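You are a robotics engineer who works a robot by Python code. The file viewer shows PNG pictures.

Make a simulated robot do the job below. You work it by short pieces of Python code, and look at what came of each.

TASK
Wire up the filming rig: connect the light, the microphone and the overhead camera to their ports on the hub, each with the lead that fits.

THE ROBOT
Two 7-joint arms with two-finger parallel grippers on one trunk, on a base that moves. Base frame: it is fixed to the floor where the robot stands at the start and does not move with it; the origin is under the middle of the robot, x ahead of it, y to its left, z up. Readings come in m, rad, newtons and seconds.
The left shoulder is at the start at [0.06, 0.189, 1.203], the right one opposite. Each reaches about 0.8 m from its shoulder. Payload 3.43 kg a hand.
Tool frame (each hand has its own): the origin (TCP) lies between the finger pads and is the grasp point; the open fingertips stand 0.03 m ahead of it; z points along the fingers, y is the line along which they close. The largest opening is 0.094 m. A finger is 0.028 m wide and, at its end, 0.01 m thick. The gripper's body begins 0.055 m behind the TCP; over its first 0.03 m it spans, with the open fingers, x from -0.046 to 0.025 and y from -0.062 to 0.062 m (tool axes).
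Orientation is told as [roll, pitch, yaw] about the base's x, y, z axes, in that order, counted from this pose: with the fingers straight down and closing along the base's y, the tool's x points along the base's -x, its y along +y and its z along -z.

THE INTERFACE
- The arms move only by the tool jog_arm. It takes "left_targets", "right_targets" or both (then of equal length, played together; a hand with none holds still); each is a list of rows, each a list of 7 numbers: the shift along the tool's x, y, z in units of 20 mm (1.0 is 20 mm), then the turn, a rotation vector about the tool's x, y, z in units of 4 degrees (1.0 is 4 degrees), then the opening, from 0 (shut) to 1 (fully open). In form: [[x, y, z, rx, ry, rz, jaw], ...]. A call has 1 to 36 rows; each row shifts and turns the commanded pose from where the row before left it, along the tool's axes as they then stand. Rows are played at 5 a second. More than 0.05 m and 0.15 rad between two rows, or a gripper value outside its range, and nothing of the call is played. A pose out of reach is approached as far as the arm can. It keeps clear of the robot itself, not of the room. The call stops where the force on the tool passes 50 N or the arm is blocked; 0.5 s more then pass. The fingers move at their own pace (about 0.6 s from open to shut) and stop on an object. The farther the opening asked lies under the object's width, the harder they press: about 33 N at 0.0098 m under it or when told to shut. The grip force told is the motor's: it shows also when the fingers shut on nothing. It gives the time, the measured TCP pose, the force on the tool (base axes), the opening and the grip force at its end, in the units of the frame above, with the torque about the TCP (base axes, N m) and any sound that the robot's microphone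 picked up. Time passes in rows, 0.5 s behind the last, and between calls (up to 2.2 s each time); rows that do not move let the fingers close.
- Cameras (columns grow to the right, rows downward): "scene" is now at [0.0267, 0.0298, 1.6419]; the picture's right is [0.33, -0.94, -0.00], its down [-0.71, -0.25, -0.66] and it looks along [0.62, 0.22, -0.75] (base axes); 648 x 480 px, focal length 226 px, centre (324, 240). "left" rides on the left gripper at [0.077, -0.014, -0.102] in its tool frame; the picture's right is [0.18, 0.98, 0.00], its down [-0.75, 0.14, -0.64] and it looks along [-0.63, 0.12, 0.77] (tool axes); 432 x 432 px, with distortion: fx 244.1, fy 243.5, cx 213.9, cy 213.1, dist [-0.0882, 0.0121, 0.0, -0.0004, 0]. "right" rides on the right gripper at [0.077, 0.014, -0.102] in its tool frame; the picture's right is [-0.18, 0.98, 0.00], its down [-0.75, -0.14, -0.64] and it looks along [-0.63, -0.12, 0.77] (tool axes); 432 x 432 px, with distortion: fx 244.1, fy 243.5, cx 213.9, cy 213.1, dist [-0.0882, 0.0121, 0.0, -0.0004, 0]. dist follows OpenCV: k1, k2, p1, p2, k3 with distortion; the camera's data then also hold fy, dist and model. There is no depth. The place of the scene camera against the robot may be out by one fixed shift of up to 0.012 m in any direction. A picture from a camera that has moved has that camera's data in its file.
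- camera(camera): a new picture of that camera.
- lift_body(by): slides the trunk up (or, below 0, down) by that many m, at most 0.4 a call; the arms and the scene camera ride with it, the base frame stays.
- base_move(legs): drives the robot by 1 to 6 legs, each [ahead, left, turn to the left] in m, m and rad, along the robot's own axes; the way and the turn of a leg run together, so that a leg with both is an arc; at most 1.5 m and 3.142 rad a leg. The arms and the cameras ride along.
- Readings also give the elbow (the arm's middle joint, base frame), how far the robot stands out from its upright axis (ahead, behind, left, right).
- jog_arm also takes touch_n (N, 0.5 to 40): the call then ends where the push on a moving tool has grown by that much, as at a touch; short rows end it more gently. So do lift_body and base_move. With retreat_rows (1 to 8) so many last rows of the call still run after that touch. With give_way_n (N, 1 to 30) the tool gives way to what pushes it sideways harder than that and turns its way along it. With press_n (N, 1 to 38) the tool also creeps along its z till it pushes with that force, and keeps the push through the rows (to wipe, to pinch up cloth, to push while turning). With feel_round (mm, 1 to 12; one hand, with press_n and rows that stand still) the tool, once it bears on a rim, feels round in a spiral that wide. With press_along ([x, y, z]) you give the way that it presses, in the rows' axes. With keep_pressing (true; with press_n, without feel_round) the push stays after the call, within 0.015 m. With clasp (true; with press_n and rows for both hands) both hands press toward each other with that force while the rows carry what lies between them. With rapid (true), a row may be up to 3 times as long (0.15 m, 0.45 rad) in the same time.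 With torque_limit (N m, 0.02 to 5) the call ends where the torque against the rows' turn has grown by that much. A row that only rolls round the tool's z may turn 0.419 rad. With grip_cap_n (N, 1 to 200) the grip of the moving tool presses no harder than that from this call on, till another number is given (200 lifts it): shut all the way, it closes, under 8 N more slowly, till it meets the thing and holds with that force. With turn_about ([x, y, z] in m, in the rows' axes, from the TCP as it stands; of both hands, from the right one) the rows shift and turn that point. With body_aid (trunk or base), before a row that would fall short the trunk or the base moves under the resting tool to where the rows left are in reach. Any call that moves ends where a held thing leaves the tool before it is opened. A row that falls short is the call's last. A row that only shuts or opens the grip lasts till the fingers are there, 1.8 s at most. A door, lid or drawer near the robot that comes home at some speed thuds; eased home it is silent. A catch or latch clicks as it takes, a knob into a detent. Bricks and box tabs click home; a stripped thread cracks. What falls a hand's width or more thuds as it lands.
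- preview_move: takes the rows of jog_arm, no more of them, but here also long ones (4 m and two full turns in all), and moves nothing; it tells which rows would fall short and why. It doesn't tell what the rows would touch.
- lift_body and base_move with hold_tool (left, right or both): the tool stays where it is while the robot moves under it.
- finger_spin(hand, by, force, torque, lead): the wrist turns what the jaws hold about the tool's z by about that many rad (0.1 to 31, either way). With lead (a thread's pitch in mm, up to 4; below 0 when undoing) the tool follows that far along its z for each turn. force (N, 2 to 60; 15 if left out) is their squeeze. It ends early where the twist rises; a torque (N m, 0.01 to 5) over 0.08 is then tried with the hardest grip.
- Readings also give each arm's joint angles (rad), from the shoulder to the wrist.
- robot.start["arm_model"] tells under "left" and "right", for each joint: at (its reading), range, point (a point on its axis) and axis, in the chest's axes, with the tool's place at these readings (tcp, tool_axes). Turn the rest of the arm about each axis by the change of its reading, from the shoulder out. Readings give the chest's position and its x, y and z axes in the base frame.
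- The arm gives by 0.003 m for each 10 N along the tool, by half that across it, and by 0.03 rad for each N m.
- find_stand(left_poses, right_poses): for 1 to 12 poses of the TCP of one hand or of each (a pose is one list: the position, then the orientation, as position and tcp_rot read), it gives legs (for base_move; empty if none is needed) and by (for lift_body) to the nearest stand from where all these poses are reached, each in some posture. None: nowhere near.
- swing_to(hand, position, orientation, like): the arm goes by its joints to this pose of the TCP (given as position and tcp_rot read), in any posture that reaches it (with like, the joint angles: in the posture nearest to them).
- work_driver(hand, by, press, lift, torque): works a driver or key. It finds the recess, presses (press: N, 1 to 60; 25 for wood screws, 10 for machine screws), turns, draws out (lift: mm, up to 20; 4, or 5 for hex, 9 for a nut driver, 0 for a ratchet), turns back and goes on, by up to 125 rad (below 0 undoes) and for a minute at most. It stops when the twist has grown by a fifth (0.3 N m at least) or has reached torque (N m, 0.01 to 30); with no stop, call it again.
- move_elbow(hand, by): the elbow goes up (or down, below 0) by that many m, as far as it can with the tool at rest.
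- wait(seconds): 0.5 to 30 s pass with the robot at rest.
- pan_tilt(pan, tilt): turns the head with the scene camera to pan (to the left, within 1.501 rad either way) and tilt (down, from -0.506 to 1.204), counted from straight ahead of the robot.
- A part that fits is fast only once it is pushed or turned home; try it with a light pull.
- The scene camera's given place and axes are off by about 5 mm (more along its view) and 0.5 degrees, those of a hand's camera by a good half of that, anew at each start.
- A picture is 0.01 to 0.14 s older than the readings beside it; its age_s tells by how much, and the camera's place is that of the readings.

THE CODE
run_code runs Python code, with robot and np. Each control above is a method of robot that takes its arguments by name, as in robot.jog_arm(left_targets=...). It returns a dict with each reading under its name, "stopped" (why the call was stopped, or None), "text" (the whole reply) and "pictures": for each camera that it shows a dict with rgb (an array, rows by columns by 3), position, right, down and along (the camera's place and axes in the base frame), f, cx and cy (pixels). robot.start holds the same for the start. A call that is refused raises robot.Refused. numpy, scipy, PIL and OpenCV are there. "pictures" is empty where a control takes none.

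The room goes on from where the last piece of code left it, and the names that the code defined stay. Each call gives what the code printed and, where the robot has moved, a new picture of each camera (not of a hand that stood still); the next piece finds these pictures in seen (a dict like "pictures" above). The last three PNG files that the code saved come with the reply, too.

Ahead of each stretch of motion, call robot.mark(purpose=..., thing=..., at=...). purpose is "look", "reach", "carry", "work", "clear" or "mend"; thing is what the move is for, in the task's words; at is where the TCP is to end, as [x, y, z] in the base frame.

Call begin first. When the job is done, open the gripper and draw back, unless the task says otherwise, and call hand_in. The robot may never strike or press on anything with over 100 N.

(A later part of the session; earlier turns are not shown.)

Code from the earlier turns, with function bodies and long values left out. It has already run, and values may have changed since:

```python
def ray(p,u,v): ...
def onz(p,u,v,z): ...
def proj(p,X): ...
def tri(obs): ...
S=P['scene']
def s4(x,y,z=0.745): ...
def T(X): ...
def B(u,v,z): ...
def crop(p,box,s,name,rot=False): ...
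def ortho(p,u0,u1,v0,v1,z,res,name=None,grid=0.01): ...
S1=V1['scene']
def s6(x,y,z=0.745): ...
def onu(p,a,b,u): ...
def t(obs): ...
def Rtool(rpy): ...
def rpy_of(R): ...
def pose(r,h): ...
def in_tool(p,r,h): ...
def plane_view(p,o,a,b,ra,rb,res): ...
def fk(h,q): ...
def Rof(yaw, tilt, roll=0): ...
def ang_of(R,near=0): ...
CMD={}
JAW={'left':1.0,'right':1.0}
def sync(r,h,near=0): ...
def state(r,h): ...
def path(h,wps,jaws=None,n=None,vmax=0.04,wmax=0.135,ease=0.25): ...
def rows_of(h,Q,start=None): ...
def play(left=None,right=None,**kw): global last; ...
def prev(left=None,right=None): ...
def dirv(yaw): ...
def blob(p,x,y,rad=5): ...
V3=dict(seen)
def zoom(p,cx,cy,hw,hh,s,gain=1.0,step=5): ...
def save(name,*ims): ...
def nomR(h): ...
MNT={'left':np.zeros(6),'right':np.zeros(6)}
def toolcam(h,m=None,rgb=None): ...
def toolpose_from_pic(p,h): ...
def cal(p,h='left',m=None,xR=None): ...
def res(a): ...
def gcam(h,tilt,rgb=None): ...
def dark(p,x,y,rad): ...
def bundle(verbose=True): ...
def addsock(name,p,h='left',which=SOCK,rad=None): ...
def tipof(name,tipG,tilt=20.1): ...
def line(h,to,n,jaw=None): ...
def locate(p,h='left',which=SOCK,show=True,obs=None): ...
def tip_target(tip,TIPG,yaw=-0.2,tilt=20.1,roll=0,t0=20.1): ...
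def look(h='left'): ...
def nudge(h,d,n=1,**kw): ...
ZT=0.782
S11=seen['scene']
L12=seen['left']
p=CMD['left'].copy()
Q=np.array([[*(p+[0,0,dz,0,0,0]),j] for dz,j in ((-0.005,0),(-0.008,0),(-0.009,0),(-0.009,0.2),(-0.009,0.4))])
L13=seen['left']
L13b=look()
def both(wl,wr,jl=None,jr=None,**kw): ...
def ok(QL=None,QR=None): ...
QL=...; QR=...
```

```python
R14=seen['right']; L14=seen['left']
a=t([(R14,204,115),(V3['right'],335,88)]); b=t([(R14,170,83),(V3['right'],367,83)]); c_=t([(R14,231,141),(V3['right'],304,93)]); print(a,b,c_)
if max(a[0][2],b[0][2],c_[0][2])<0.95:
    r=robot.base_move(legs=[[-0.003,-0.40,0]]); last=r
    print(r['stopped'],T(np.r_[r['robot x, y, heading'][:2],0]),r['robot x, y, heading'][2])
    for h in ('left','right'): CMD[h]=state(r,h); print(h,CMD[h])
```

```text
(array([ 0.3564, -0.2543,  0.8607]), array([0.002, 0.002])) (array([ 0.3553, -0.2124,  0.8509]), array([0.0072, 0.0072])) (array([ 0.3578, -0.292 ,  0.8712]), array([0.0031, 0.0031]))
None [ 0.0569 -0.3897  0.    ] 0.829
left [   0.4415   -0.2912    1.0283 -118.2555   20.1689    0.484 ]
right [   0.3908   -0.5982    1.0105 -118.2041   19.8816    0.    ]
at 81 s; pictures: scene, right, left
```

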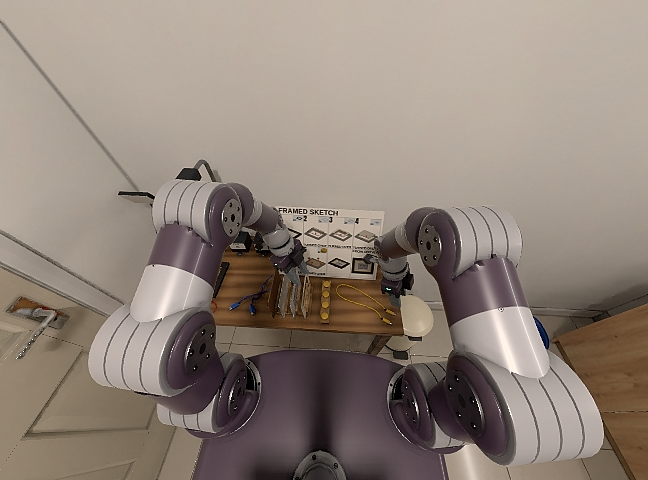

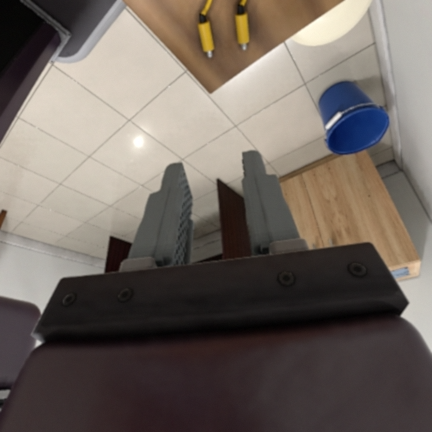

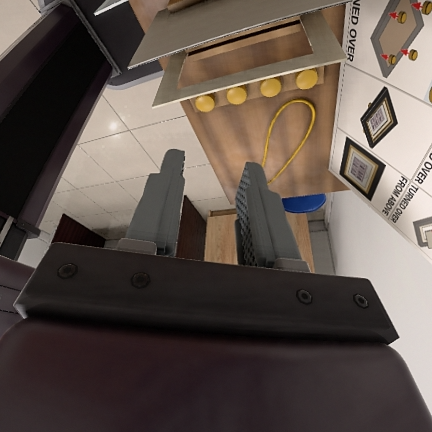

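```python
R15=seen['right']; L15=seen['left']; r15=r
save('a.png',zoom(R15,225,35,38,35,12,1.3))
save('b.png',zoom(R15,215,170,55,30,10,1.5))
save('c.png',zoom(V3['right'],138,192,20,28,12,1.4),zoom(V3['right'],300,165,20,30,12,1.4))
print(r['right_opening'])
```

```text
0.0337
at 81 s; pictures: a.png, b.png, c.png
```

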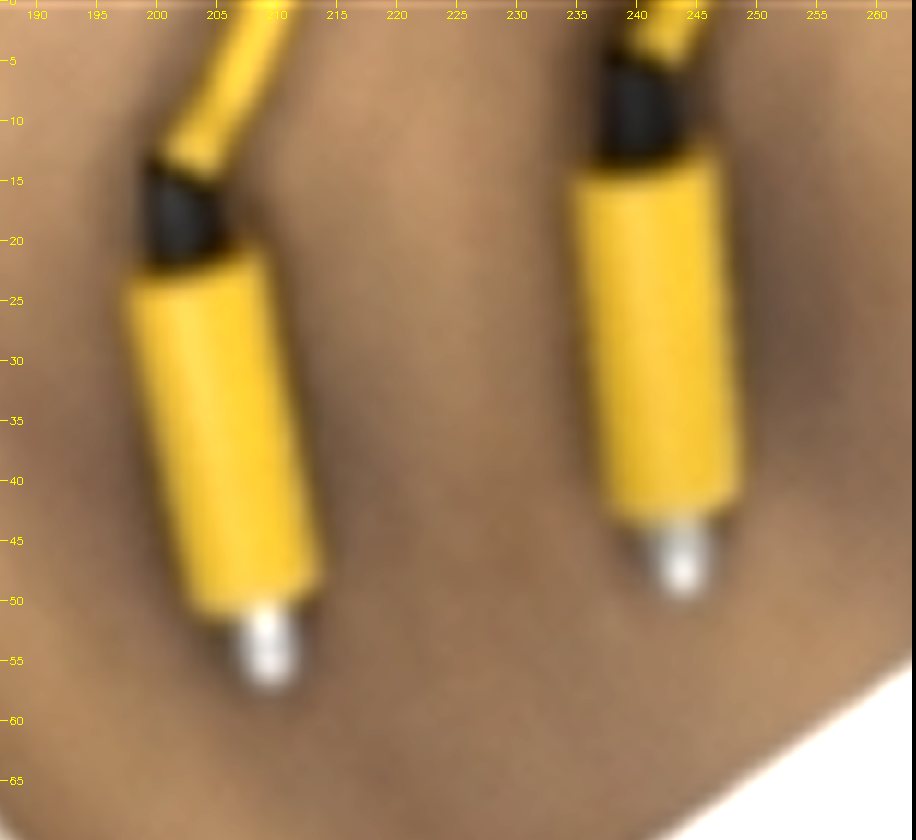

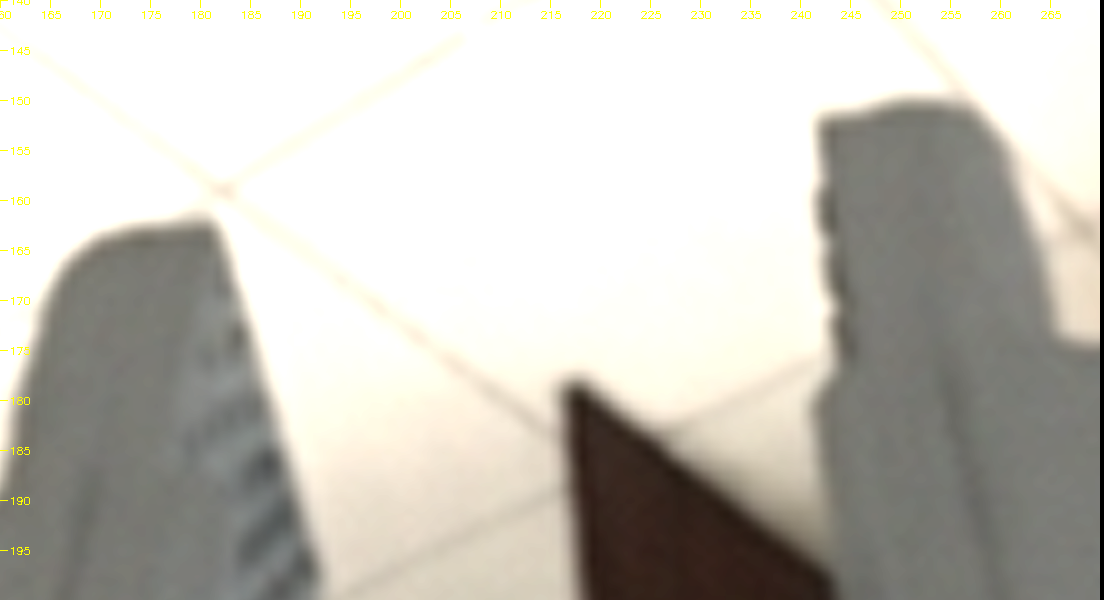

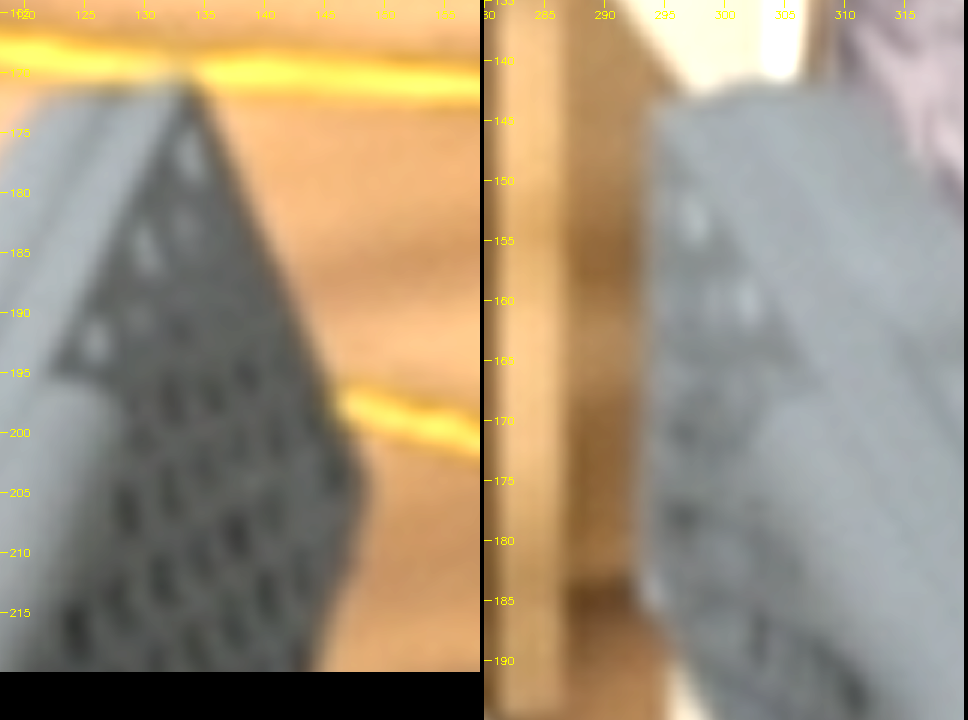

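```python
FOBS_R=[(1,-0.01685,181.5,161.2),(1,0.01685,241.6,151.2),(1,-0.04695,134.3,170.3),(-1,-0.04695,149,205),(1,0.04695,294,143),(-1,0.04695,292.7,184)]
s=bundle(False); print(MNT,2*s.cost)
c15=cal(R15,'right'); c3r=cal(V3['right'],'right')
def plug(c,rear,front,z):
    a=T(onz(c,*rear,z)); b=T(onz(c,*front,z)); d=b-a
    print('rear',a,'front',b,'yaw %.1f len %.4f'%(np.degrees(np.arctan2(d[1],d[0])),np.linalg.norm(d))); return a,b,np.degrees(np.arctan2(d[1],d[0]))
pB=plug(c15,(203.2,22.8),(208.6,50.3),ZT+0.012); pA=plug(c15,(240.8,14.2),(243.3,43),ZT+0.012)
plug(c3r,(76,149.3),(56,145),ZT+0.012); plug(c3r,(77,171),(58.3,167.3),ZT+0.012)
print('dia',np.linalg.norm(onz(c15,200.3,38,0.7885)-onz(c15,211.4,36,0.7885)))
save('a.png',ortho(c15,0.35,0.46,-0.67,-0.56,ZT+0.0065,0.00015))
```

```text
{'left': array([ 0.0006,  0.001 ,  0.0012, -0.0019,  0.0001, -0.0002]), 'right': array([ 0.0014, -0.001 ,  0.0008, -0.0031,  0.0002, -0.0042])} 26.019709201694607
rear [ 0.3975 -0.5956  0.794 ] front [ 0.3845 -0.6204  0.794 ] yaw -117.7 len 0.0280
rear [ 0.4317 -0.613   0.794 ] front [ 0.4185 -0.6381  0.794 ] yaw -117.6 len 0.0283
rear [ 0.3917 -0.5941  0.794 ] front [ 0.3789 -0.6207  0.794 ] yaw -115.8 len 0.0295
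rear [ 0.4258 -0.612   0.794 ] front [ 0.4134 -0.6386  0.794 ] yaw -115.0 len 0.0293
dia 0.01208593478287516
at 81 s; pictures: a.png
```

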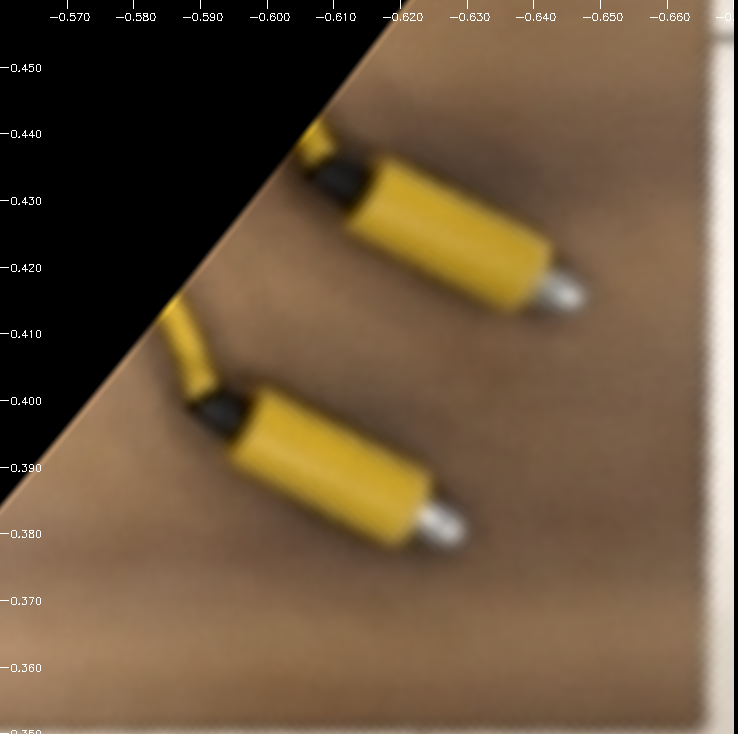

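```python
S15=seen['scene']
TI=14
face=np.array([0.3835,-0.6207,0]); yB=-117.3
gB=face-0.0256*dirv(yB); gB[2]=0.8115
robot.mark(purpose="reach",thing="the yellow lead's first plug",at=list(B(*gB)))
Q=path('right',[[gB[0],gB[1],0.835,yB,TI,0]],jaws=[0.33])
if ok(None,Q): r=play(right=Q)
save('a.png',zoom(S15,170,190,60,40,9,1.3,10)); save('b.png',zoom(S11,290,205,75,50,8,1.3,10))
```

```text
7 every row is in reach
right cmd [   0.3952   -0.598     0.835  -117.3      14.        0.    ] 
   meas [   0.394    -0.6006    0.8354 -117.558    13.9802   -0.1668] open 0.0317 grip 0.1 F [-0.1413  0.0052 -0.2   ] q [-0.07, 0.407, 1.3, 1.237, -0.574, 0.386, 2.679]
t 82.9 stopped None
["right joints allow a turn about the tool's z of: [0.524, -6.283]"]
at 83 s; pictures: scene, right, a.png, b.png
```

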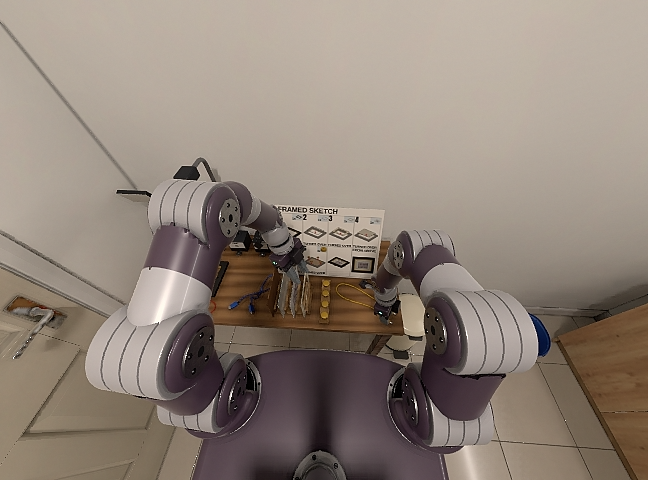

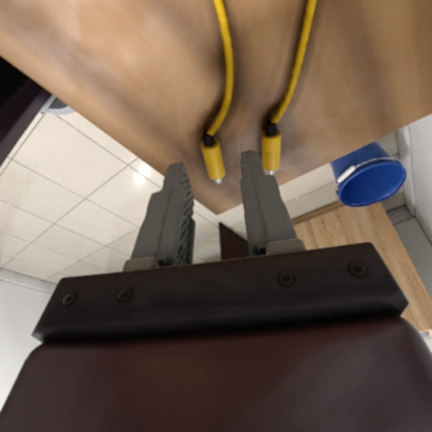

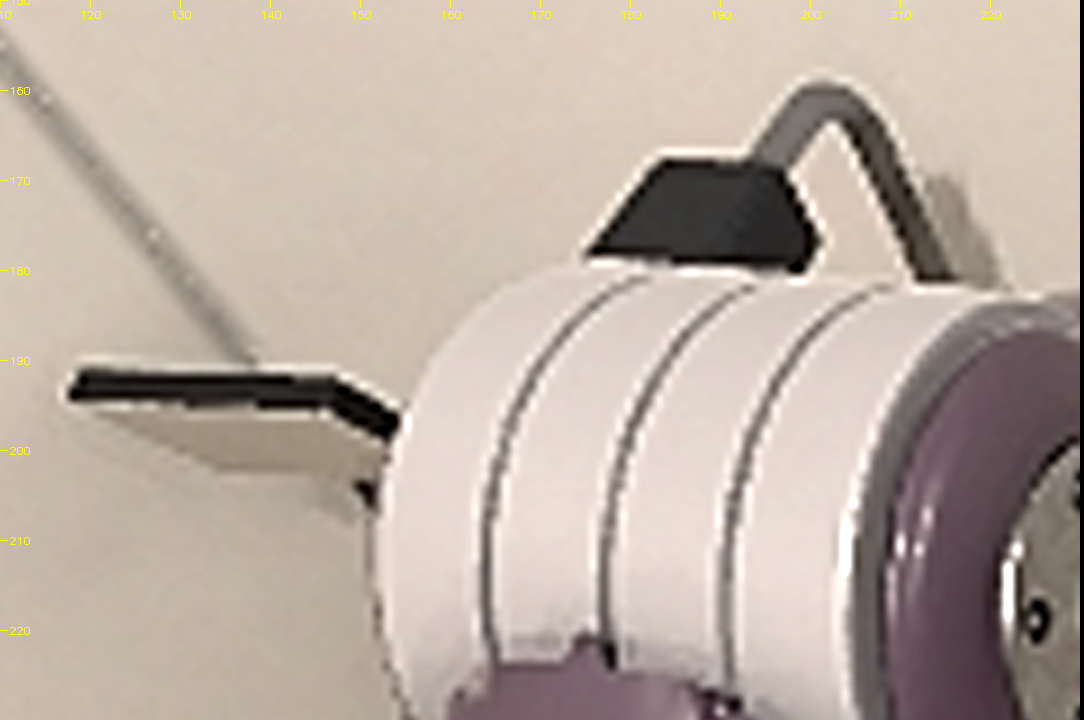

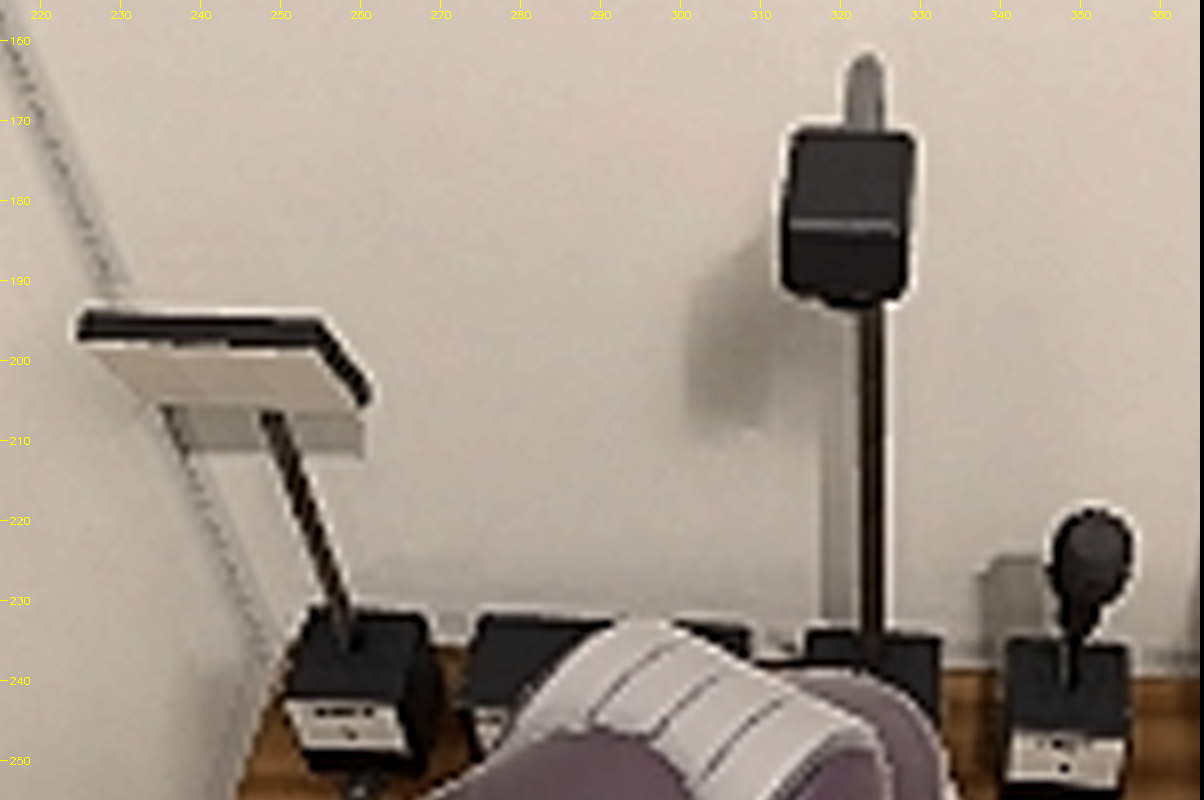

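```python
R16=seen['right']
print('light TL',t([(S15,117.5,194.5),(S11,224.5,197.3)]),'TR',t([(S15,146,195.3),(S11,254,198.3)]),'BL',t([(S15,134.5,202),(S11,233.5,205.5)]))
print('cam front top L',t([(S15,175,178.3),(S11,312.5,183)]),'back L',t([(S15,183,167.5),(S11,314,171)]),'lens',onu(S11,322,193.5,0.6))
save('a.png',zoom(R16,240,150,50,45,11,1.2))
print(T(toolpose_from_pic(R16,'right')[0]))
```

```text
light TL (array([0.672 , 0.3958, 1.1065]), array([0.0016, 0.0016])) TR (array([0.6723, 0.2892, 1.1076]), array([0.0014, 0.0014])) BL (array([0.701 , 0.3932, 1.0422]), array([0.0001, 0.0001]))
cam front top L (array([0.5903, 0.068 , 1.2494]), array([0.0002, 0.0002])) back L (array([0.6433, 0.0686, 1.2502]), array([0.0008, 0.0008])) lens [0.6    0.0425 1.2048]
[ 0.3962 -0.6018  0.8355]
at 83 s; pictures: a.png
```

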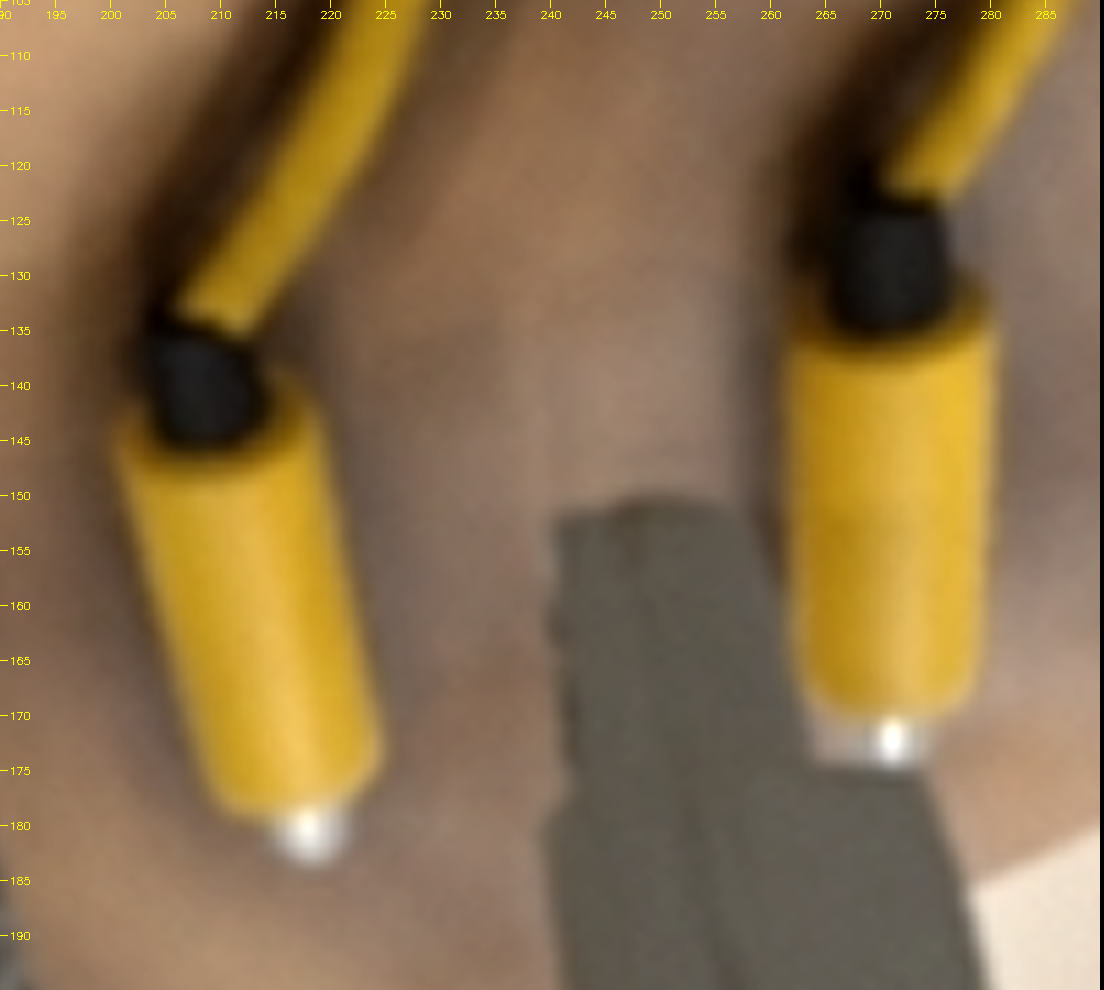

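```python
def ing(h,tilt,rear,front,up):
    G=gcam(h,tilt); a=onz(G,*rear,up); b=onz(G,*front,up); d=b-a
    print('grip frame: rear',a,'front',b,'yaw %.1f len %.4f'%(np.degrees(np.arctan2(d[1],d[0])),np.linalg.norm(d))); return a,b,np.degrees(np.arctan2(d[1],d[0]))
a,b,dy=ing('right',14,(209.5,148),(217,178.3),ZT+0.012-0.8355)
def descend(h,df,dl,dyaw,z0,jaw=None):
    p=CMD[h].copy(); f=dirv(p[3]); l=dirv(p[3]+90); drop=z0-0.8115
    dz=[0.005,0.010,0.014,0.017]+list(np.arange(0.019,0.04,0.002)); dz=[d+(drop-0.024) for d in dz if d+(drop-0.024)>0.001 and d<0.0285]
    Q=[]
    for i,d in enumerate(dz):
        k=min(1,(i+1)/2); q=p.copy(); q[:3]+=k*(df*f+dl*l)-[0,0,d]; q[3]+=k*dyaw; Q.append([*q,JAW[h] if jaw is None else jaw])
    r=play(**{h:np.array(Q)},touch_n=2.5); CMD[h][2]=r[h+'_position'][2]; return r
if abs(dy)<4: r=descend('right',b[0]-0.0256,(a[1]+b[1])/2,dy,0.8355)
```

```text
grip frame: rear [-0.005  -0.0009 -0.0415] front [ 0.0222 -0.0007 -0.0415] yaw 0.3 len 0.0272
right cmd [   0.3961   -0.5946    0.808  -116.9895   14.        0.    ] 
   meas [   0.3963   -0.5967    0.8126 -116.8277   14.1522   -0.2222] open 0.0317 grip 0.1 F [0.8791 0.8169 0.3   ] q [-0.084, 0.494, 1.316, 1.152, -0.597, 0.37, 2.709]
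t 85.2 stopped stopped in row 9 (right hand): the force on the tool changed by as much as was asked; the commanded pose now lies on the row's line, as far along as the tool got
["right joints allow a turn about the tool's z of: [0.349, -6.283]", "stopped in row 9 (right hand): the force on the tool changed by as much as was asked; the commanded pose now lies on the row's line, as far along as the tool got"]
at 85 s; pictures: scene, right
```

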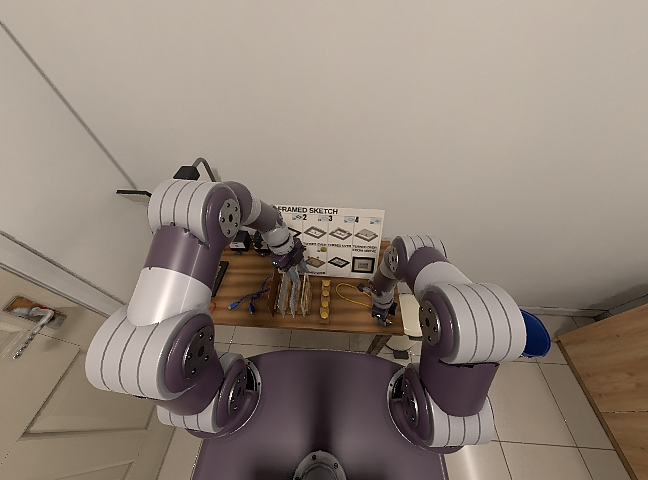

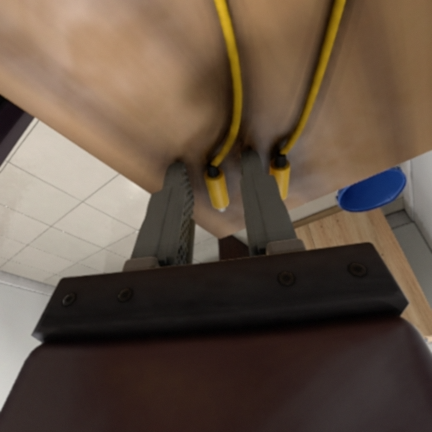

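```python
R17=seen['right']; print(T(toolpose_from_pic(R17,'right')[0]))
save('a.png',zoom(R17,217,185,35,38,12,1.5))
```

```text
[ 0.3964 -0.5977  0.812 ]
at 85 s; pictures: a.png
```

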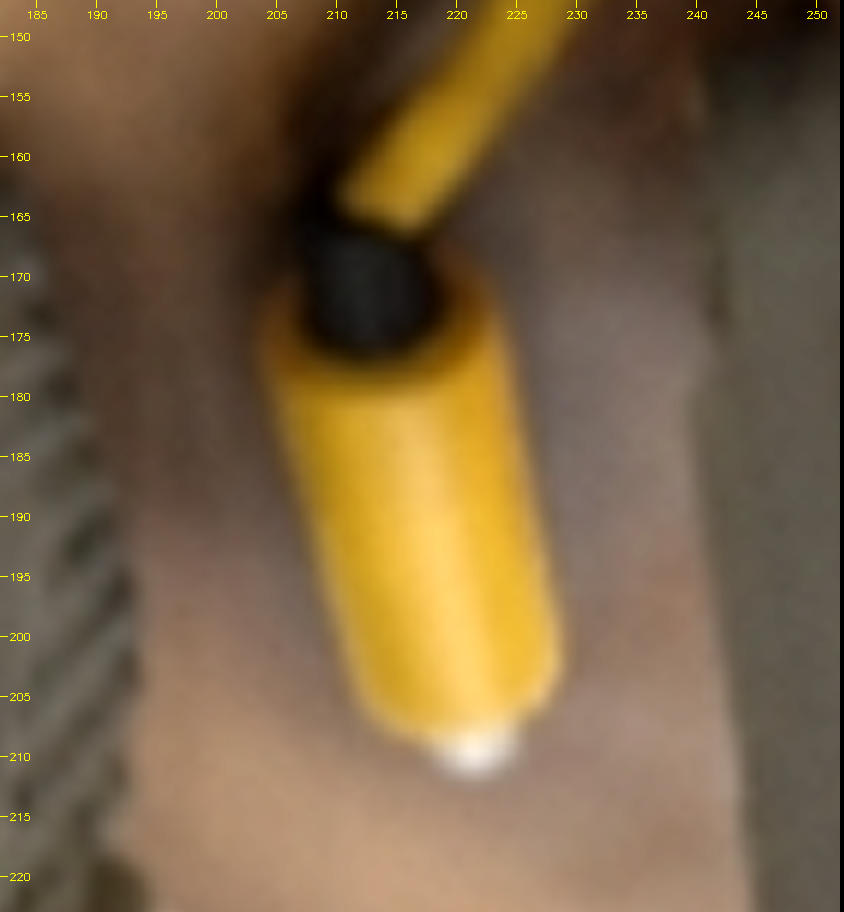

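```python
for up in (-0.0185,-0.020):
    a,b,dy=ing('right',14.1,(213.7,180),(220.5,207.8),up); G=gcam('right',14.1); print(' tip',onz(G,221.5,211.5,up-0.006+0.0024),'dia',np.linalg.norm(onz(G,207.5,190,up-0.006)-onz(G,226.3,186.7,up-0.006)))
c16,c17=cal(R16,'right'),cal(R17,'right')
print(t([(c15,208.6,50.3),(c16,217,178.3),(c17,220.5,207.8)]),t([(c15,203.2,22.8),(c16,209.5,148),(c17,213.7,180)]),t([(c15,209.5,57),(c16,218,183.3),(c17,221.5,211.5)]))
p=CMD['right'].copy()
r=play(right=np.array([[*p,0.15],[*p,0.0],[*p,0.0]]))
```

```text
grip frame: rear [-0.0002 -0.0002 -0.0185] front [ 0.0267 -0.0004 -0.0185] yaw -0.4 len 0.0269
 tip [ 0.0358 -0.0009 -0.0221] dia 0.012140198256260712
grip frame: rear [ 0.0014 -0.0004 -0.02  ] front [ 0.0286 -0.0006 -0.02  ] yaw -0.4 len 0.0273
 tip [ 0.0378 -0.0011 -0.0236] dia 0.012316109177402347
(array([ 0.3848, -0.6204,  0.7944]), array([0.0003, 0.0006, 0.0003])) (array([ 0.3982, -0.595 ,  0.7965]), array([0.0002, 0.0005, 0.0003])) (array([ 0.3801, -0.6284,  0.7906]), array([0.0004, 0.0005, 0.0002]))
right cmd [   0.3961   -0.5946    0.8126 -116.9895   14.        0.    ] 
   meas [   0.3967   -0.5968    0.8126 -116.8277   14.1522   -0.2222] open 0.0105 grip 32.5 F [-0.0207 -0.5653 -0.3   ] q [-0.084, 0.496, 1.314, 1.152, -0.593, 0.372, 2.705]
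t 86.5 stopped None
["right joints allow a turn about the tool's z of: [0.349, -6.283]"]
at 87 s; pictures: scene, right
```

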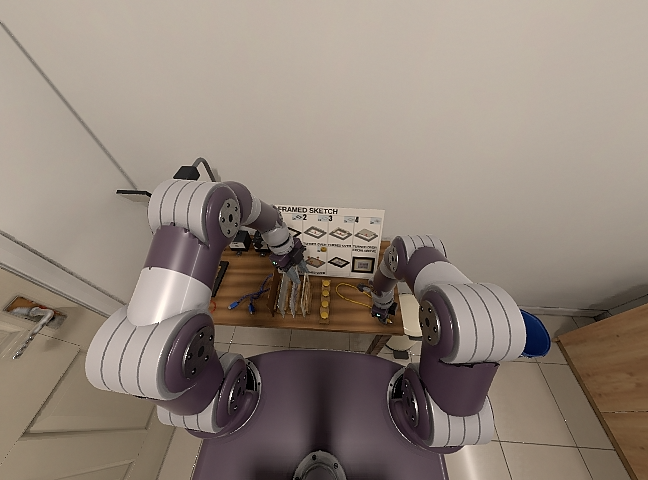

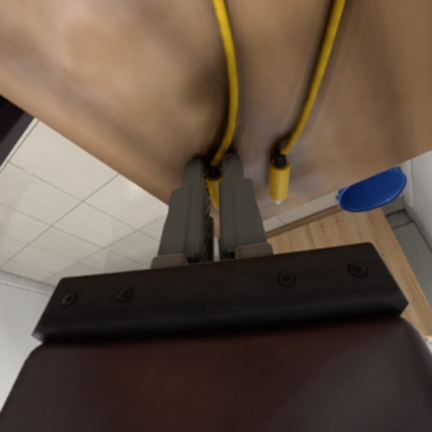

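```python
R18=seen['right']
TIPR=[0.0365,-0.0002,-0.0243]
robot.mark(purpose="carry",thing="the yellow lead's first plug",at=list(B(0.34,-0.70,1.02)))
Q=path('right',[[0.39,-0.595,0.88,-113,14,0],[0.355,-0.63,0.985,-90,14,0],[0.34,-0.70,1.02,-75,14,0]],vmax=0.03)
if ok(None,Q): r=play(right=Q)
```

```text
12 every row is in reach
right cmd [  0.34  -0.7    1.02 -75.    14.     0.  ] 
   meas [  0.3402  -0.7022   1.0203 -75.0193  13.8083   0.1669] open 0.0105 grip 32.9 F [-0.0733 -0.0681  0.    ] q [0.349, -0.216, 0.929, 2.068, -0.738, 0.295, 1.672]
t 89.3 stopped None
["right joints allow a turn about the tool's z of: [1.396, -5.585]"]
at 90 s; pictures: scene, right
```

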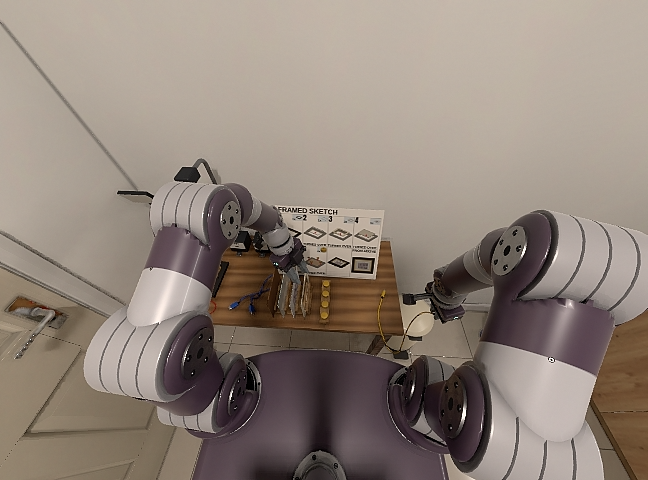

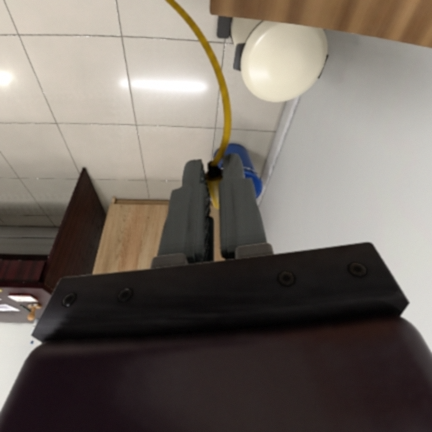

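```python
S19=look('scene'); L19=look('left')
save('a.png',ortho(S19,0.25,0.62,-0.75,-0.40,ZT+0.006,0.0004,grid=0.02))
save('b.png',zoom(L19,250,190,70,60,7,1.2,10))
```

```text
at 90 s; pictures: a.png, b.png
```

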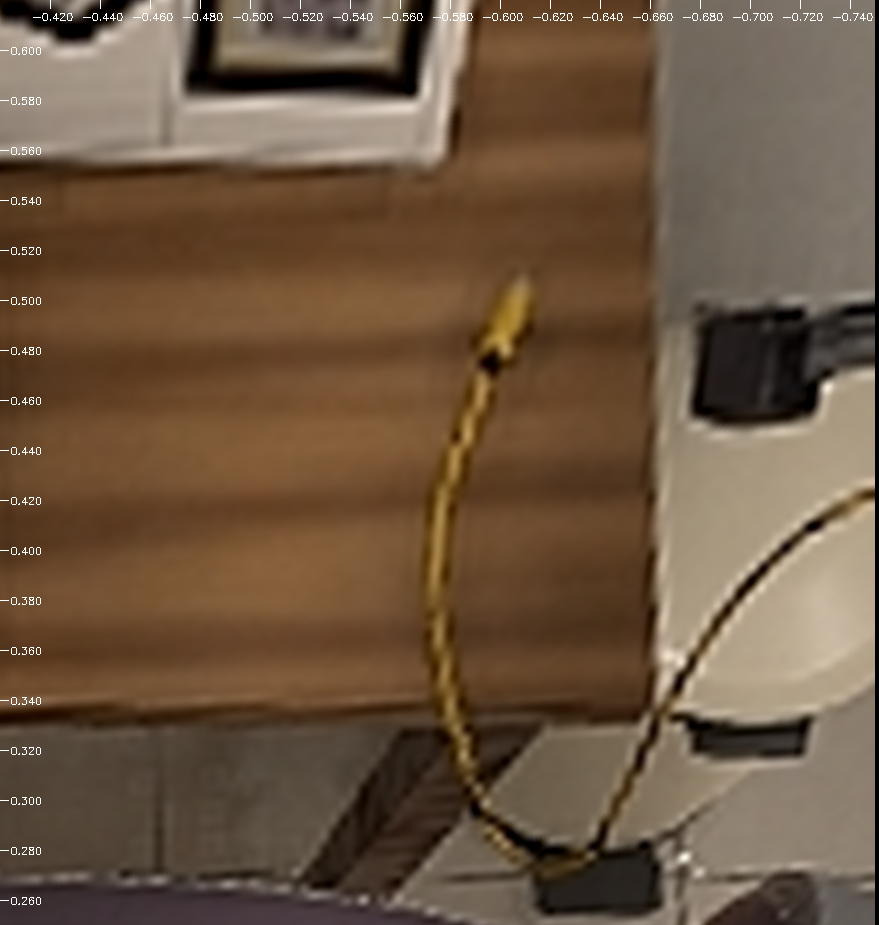

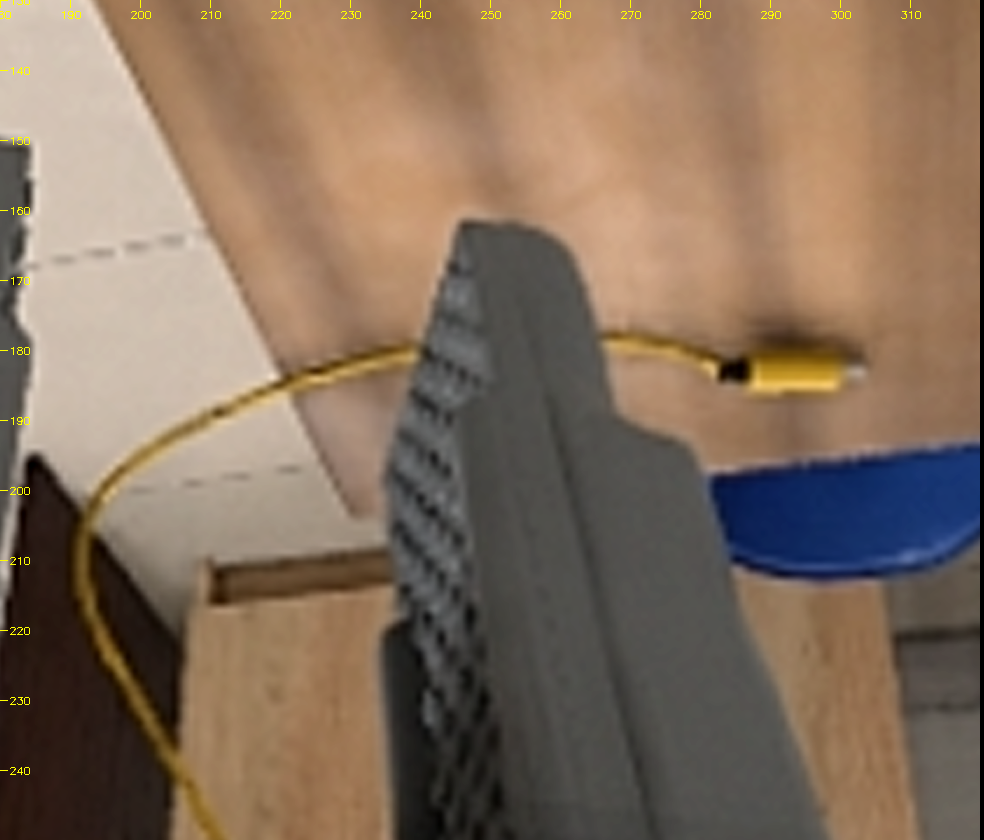

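```python
c19=cal(L19); a,b,yA=plug(c19,(287,183),(300,183),ZT+0.006)
gA=b-0.0256*dirv(yA); gA[2]=0.8115
robot.mark(purpose="reach",thing="the yellow lead's second plug",at=list(B(*gA)))
Q=path('left',[[0.46,-0.46,0.96,-65,16,0],[gA[0]-0.005,gA[1]+0.015,0.875,yA-4,14,0],[gA[0],gA[1],0.84,yA,14,0]],jaws=[0.36,0.36,0.36])
if ok(Q): r=play(Q)
```

```text
rear [ 0.482  -0.6026  0.788 ] front [ 0.5074 -0.6088  0.788 ] yaw -13.6 len 0.0261
18 every row is in reach
left cmd [  0.4825  -0.6027   0.84   -13.5901  14.       0.    ] 
   meas [  0.4826  -0.6025   0.839  -13.5545  13.8656   0.1113] open 0.0347 grip 0.1 F [-0.1413  0.0052 -0.8   ] q [-0.887, 1.241, 0.278, 0.965, -0.316, 0.482, 0.909]
t 93.6 stopped None
["left joints allow a turn about the tool's z of: [3.84, -2.094]"]
at 94 s; pictures: scene, left
```

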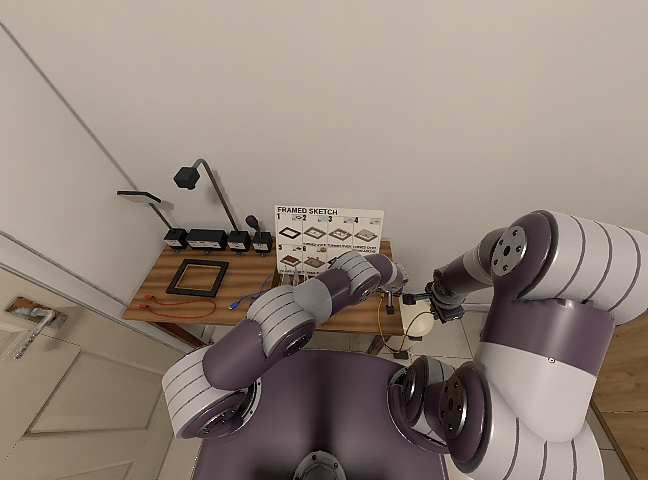

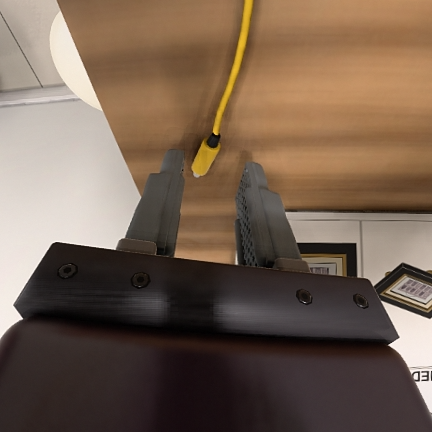

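```python
L20=seen['left']; S20=seen['scene']; print(T(toolpose_from_pic(L20,'left')[0]))
save('a.png',zoom(L20,207,152,30,35,13,1.2))
save('b.png',zoom(S20,235,225,75,40,8,1.3,10))
```

```text
[ 0.4832 -0.6036  0.8392]
at 94 s; pictures: a.png, b.png
```

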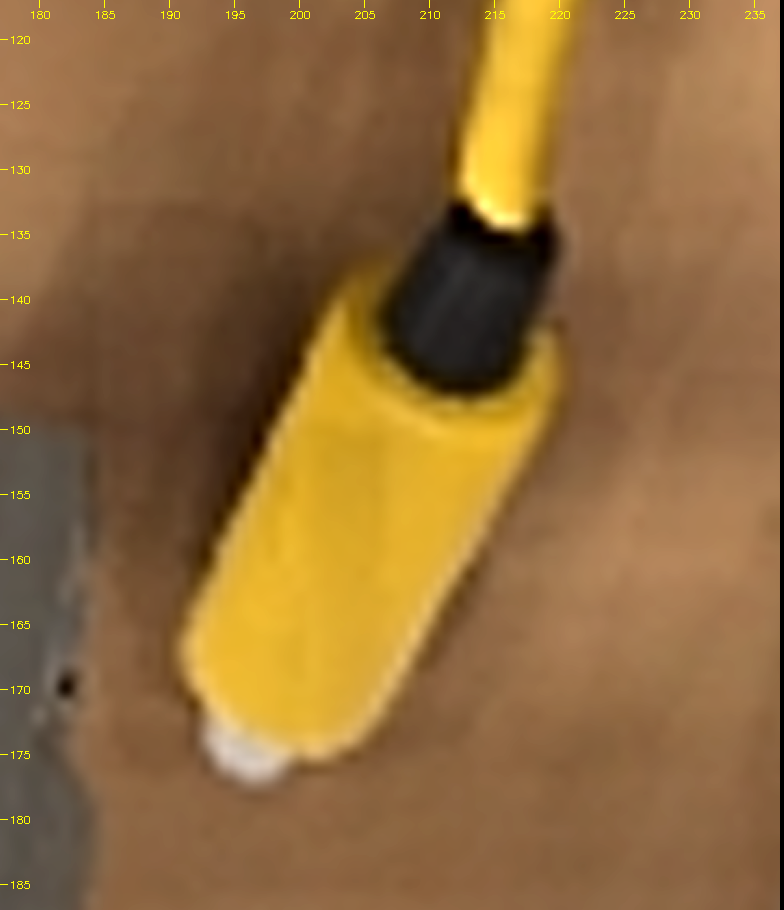

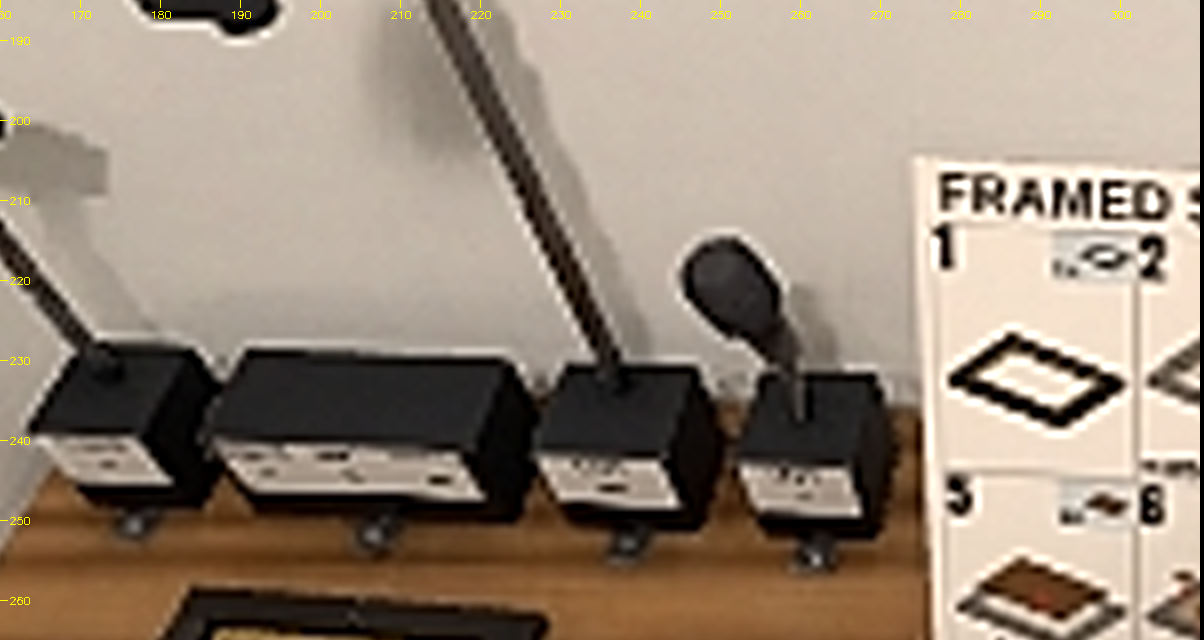

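```python
c20=cal(L20)
ra,e1=t([(c19,287,183),(c20,211.7,143)]); fa,e2=t([(c19,300,183),(c20,198.7,168.5)]); d=fa-ra
print(ra,e1,fa,e2,'yaw',np.degrees(np.arctan2(d[1],d[0])),'pitch',np.degrees(np.arcsin(d[2]/np.linalg.norm(d))),np.linalg.norm(d))
ing('left',13.87,(211.7,143),(198.7,168.5),ZT+0.006-0.8392)
print('mic head',t([(S20,251,220.5),(S11,351.3,225)]))
save('a.png',zoom(L19,285,183,24,12,25,1.2))
```

```text
[ 0.4827 -0.6052  0.7868] [0.0009 0.0009] [ 0.5085 -0.6168  0.7831] [0.001 0.001] yaw -24.05268153170249 pitch -7.509978382611125 0.028561325989945267
grip frame: rear [ 0.     -0.002  -0.0512] front [ 0.0244 -0.0074 -0.0512] yaw -12.4 len 0.0249
mic head (array([ 0.6765, -0.065 ,  0.9881]), array([0.0003, 0.0003]))
at 94 s; pictures: a.png
```

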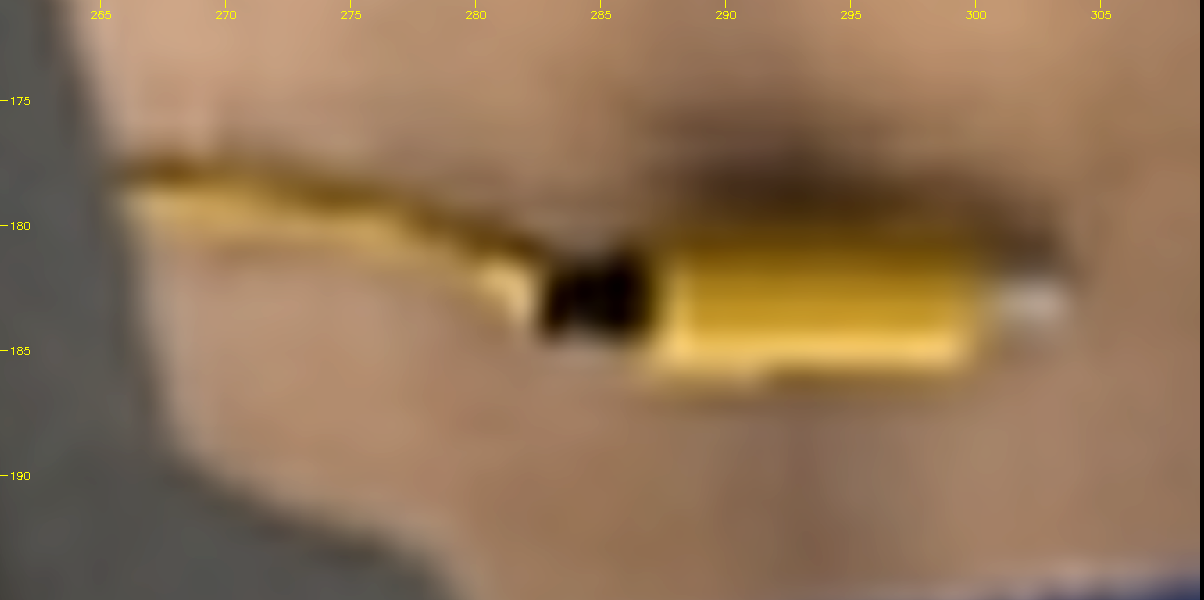

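```python
def descend(h,df,dl,dyaw,z0,dtilt=0,droll=0,jaw=None,zt=0.8118):
    p=CMD[h].copy(); f=dirv(p[3]); l=dirv(p[3]+90); drop=z0-zt
    rem=[0.024,0.019,0.014,0.010,0.007,0.005,0.003,0.001,-0.001,-0.003]; dz=[drop-x for x in rem if drop-x>0.001]
    m=max(2,sum(1 for x in rem if drop-x>0.001 and x>=0.014)); Q=[]
    for i,d in enumerate(dz):
        k=min(1,(i+1)/m); q=p.copy(); q[:3]+=k*(df*f+dl*l)-[0,0,d]; q[3:]+=k*np.array([dyaw,dtilt,droll]); Q.append([*q,JAW[h] if jaw is None else JAW[h]+k*(jaw-JAW[h])])
    r=play(**{h:np.array(Q)},touch_n=2.5)
    if r['stopped']: CMD[h][2]=r[h+'_position'][2]
    return r
r=descend('left',0.0003,-0.0029,-11,0.8392,dtilt=-4)
```

```text
left cmd [  0.4821  -0.6056   0.8096 -24.5901  10.       0.    ] 
   meas [  0.483   -0.6066   0.8125 -24.648    9.9123   0.2822] open 0.0347 grip 0.0 F [ 0.6334 -0.094  -0.2   ] q [-0.864, 1.386, 0.197, 0.86, -0.145, 0.545, 0.545]
t 96.1 stopped stopped in row 10 (left hand): the force on the tool changed by as much as was asked; the commanded pose now lies on the row's line, as far along as the tool got
["left joints allow a turn about the tool's z of: [3.491, -2.443]", "stopped in row 10 (left hand): the force on the tool changed by as much as was asked; the commanded pose now lies on the row's line, as far along as the tool got"]
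at 96 s; pictures: scene, left
```

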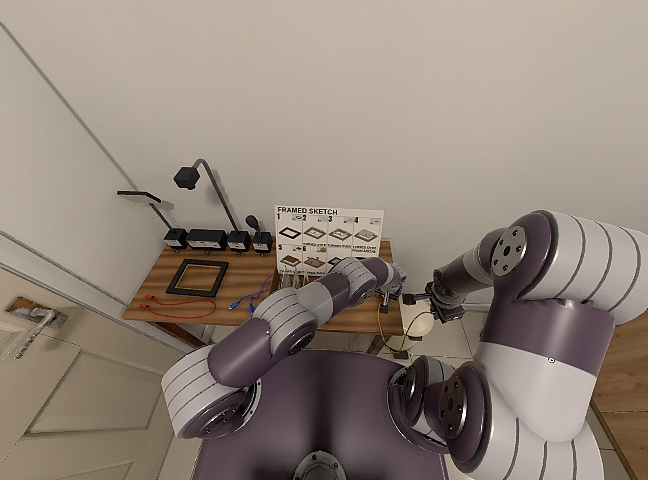

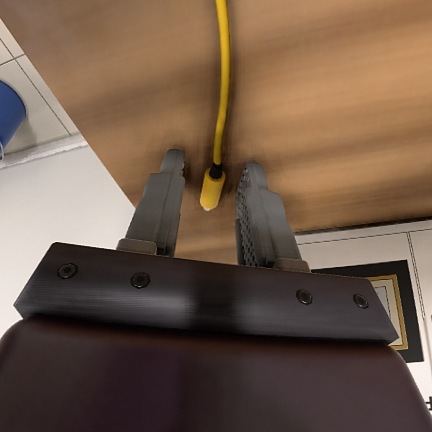

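```python
L21=seen['left']; print(T(toolpose_from_pic(L21,'left')[0]))
save('a.png',zoom(L21,213,185,25,35,14,1.2),zoom(R17,217,185,25,35,14,1.5))
```

```text
[ 0.4837 -0.6076  0.8119]
at 96 s; pictures: a.png
```

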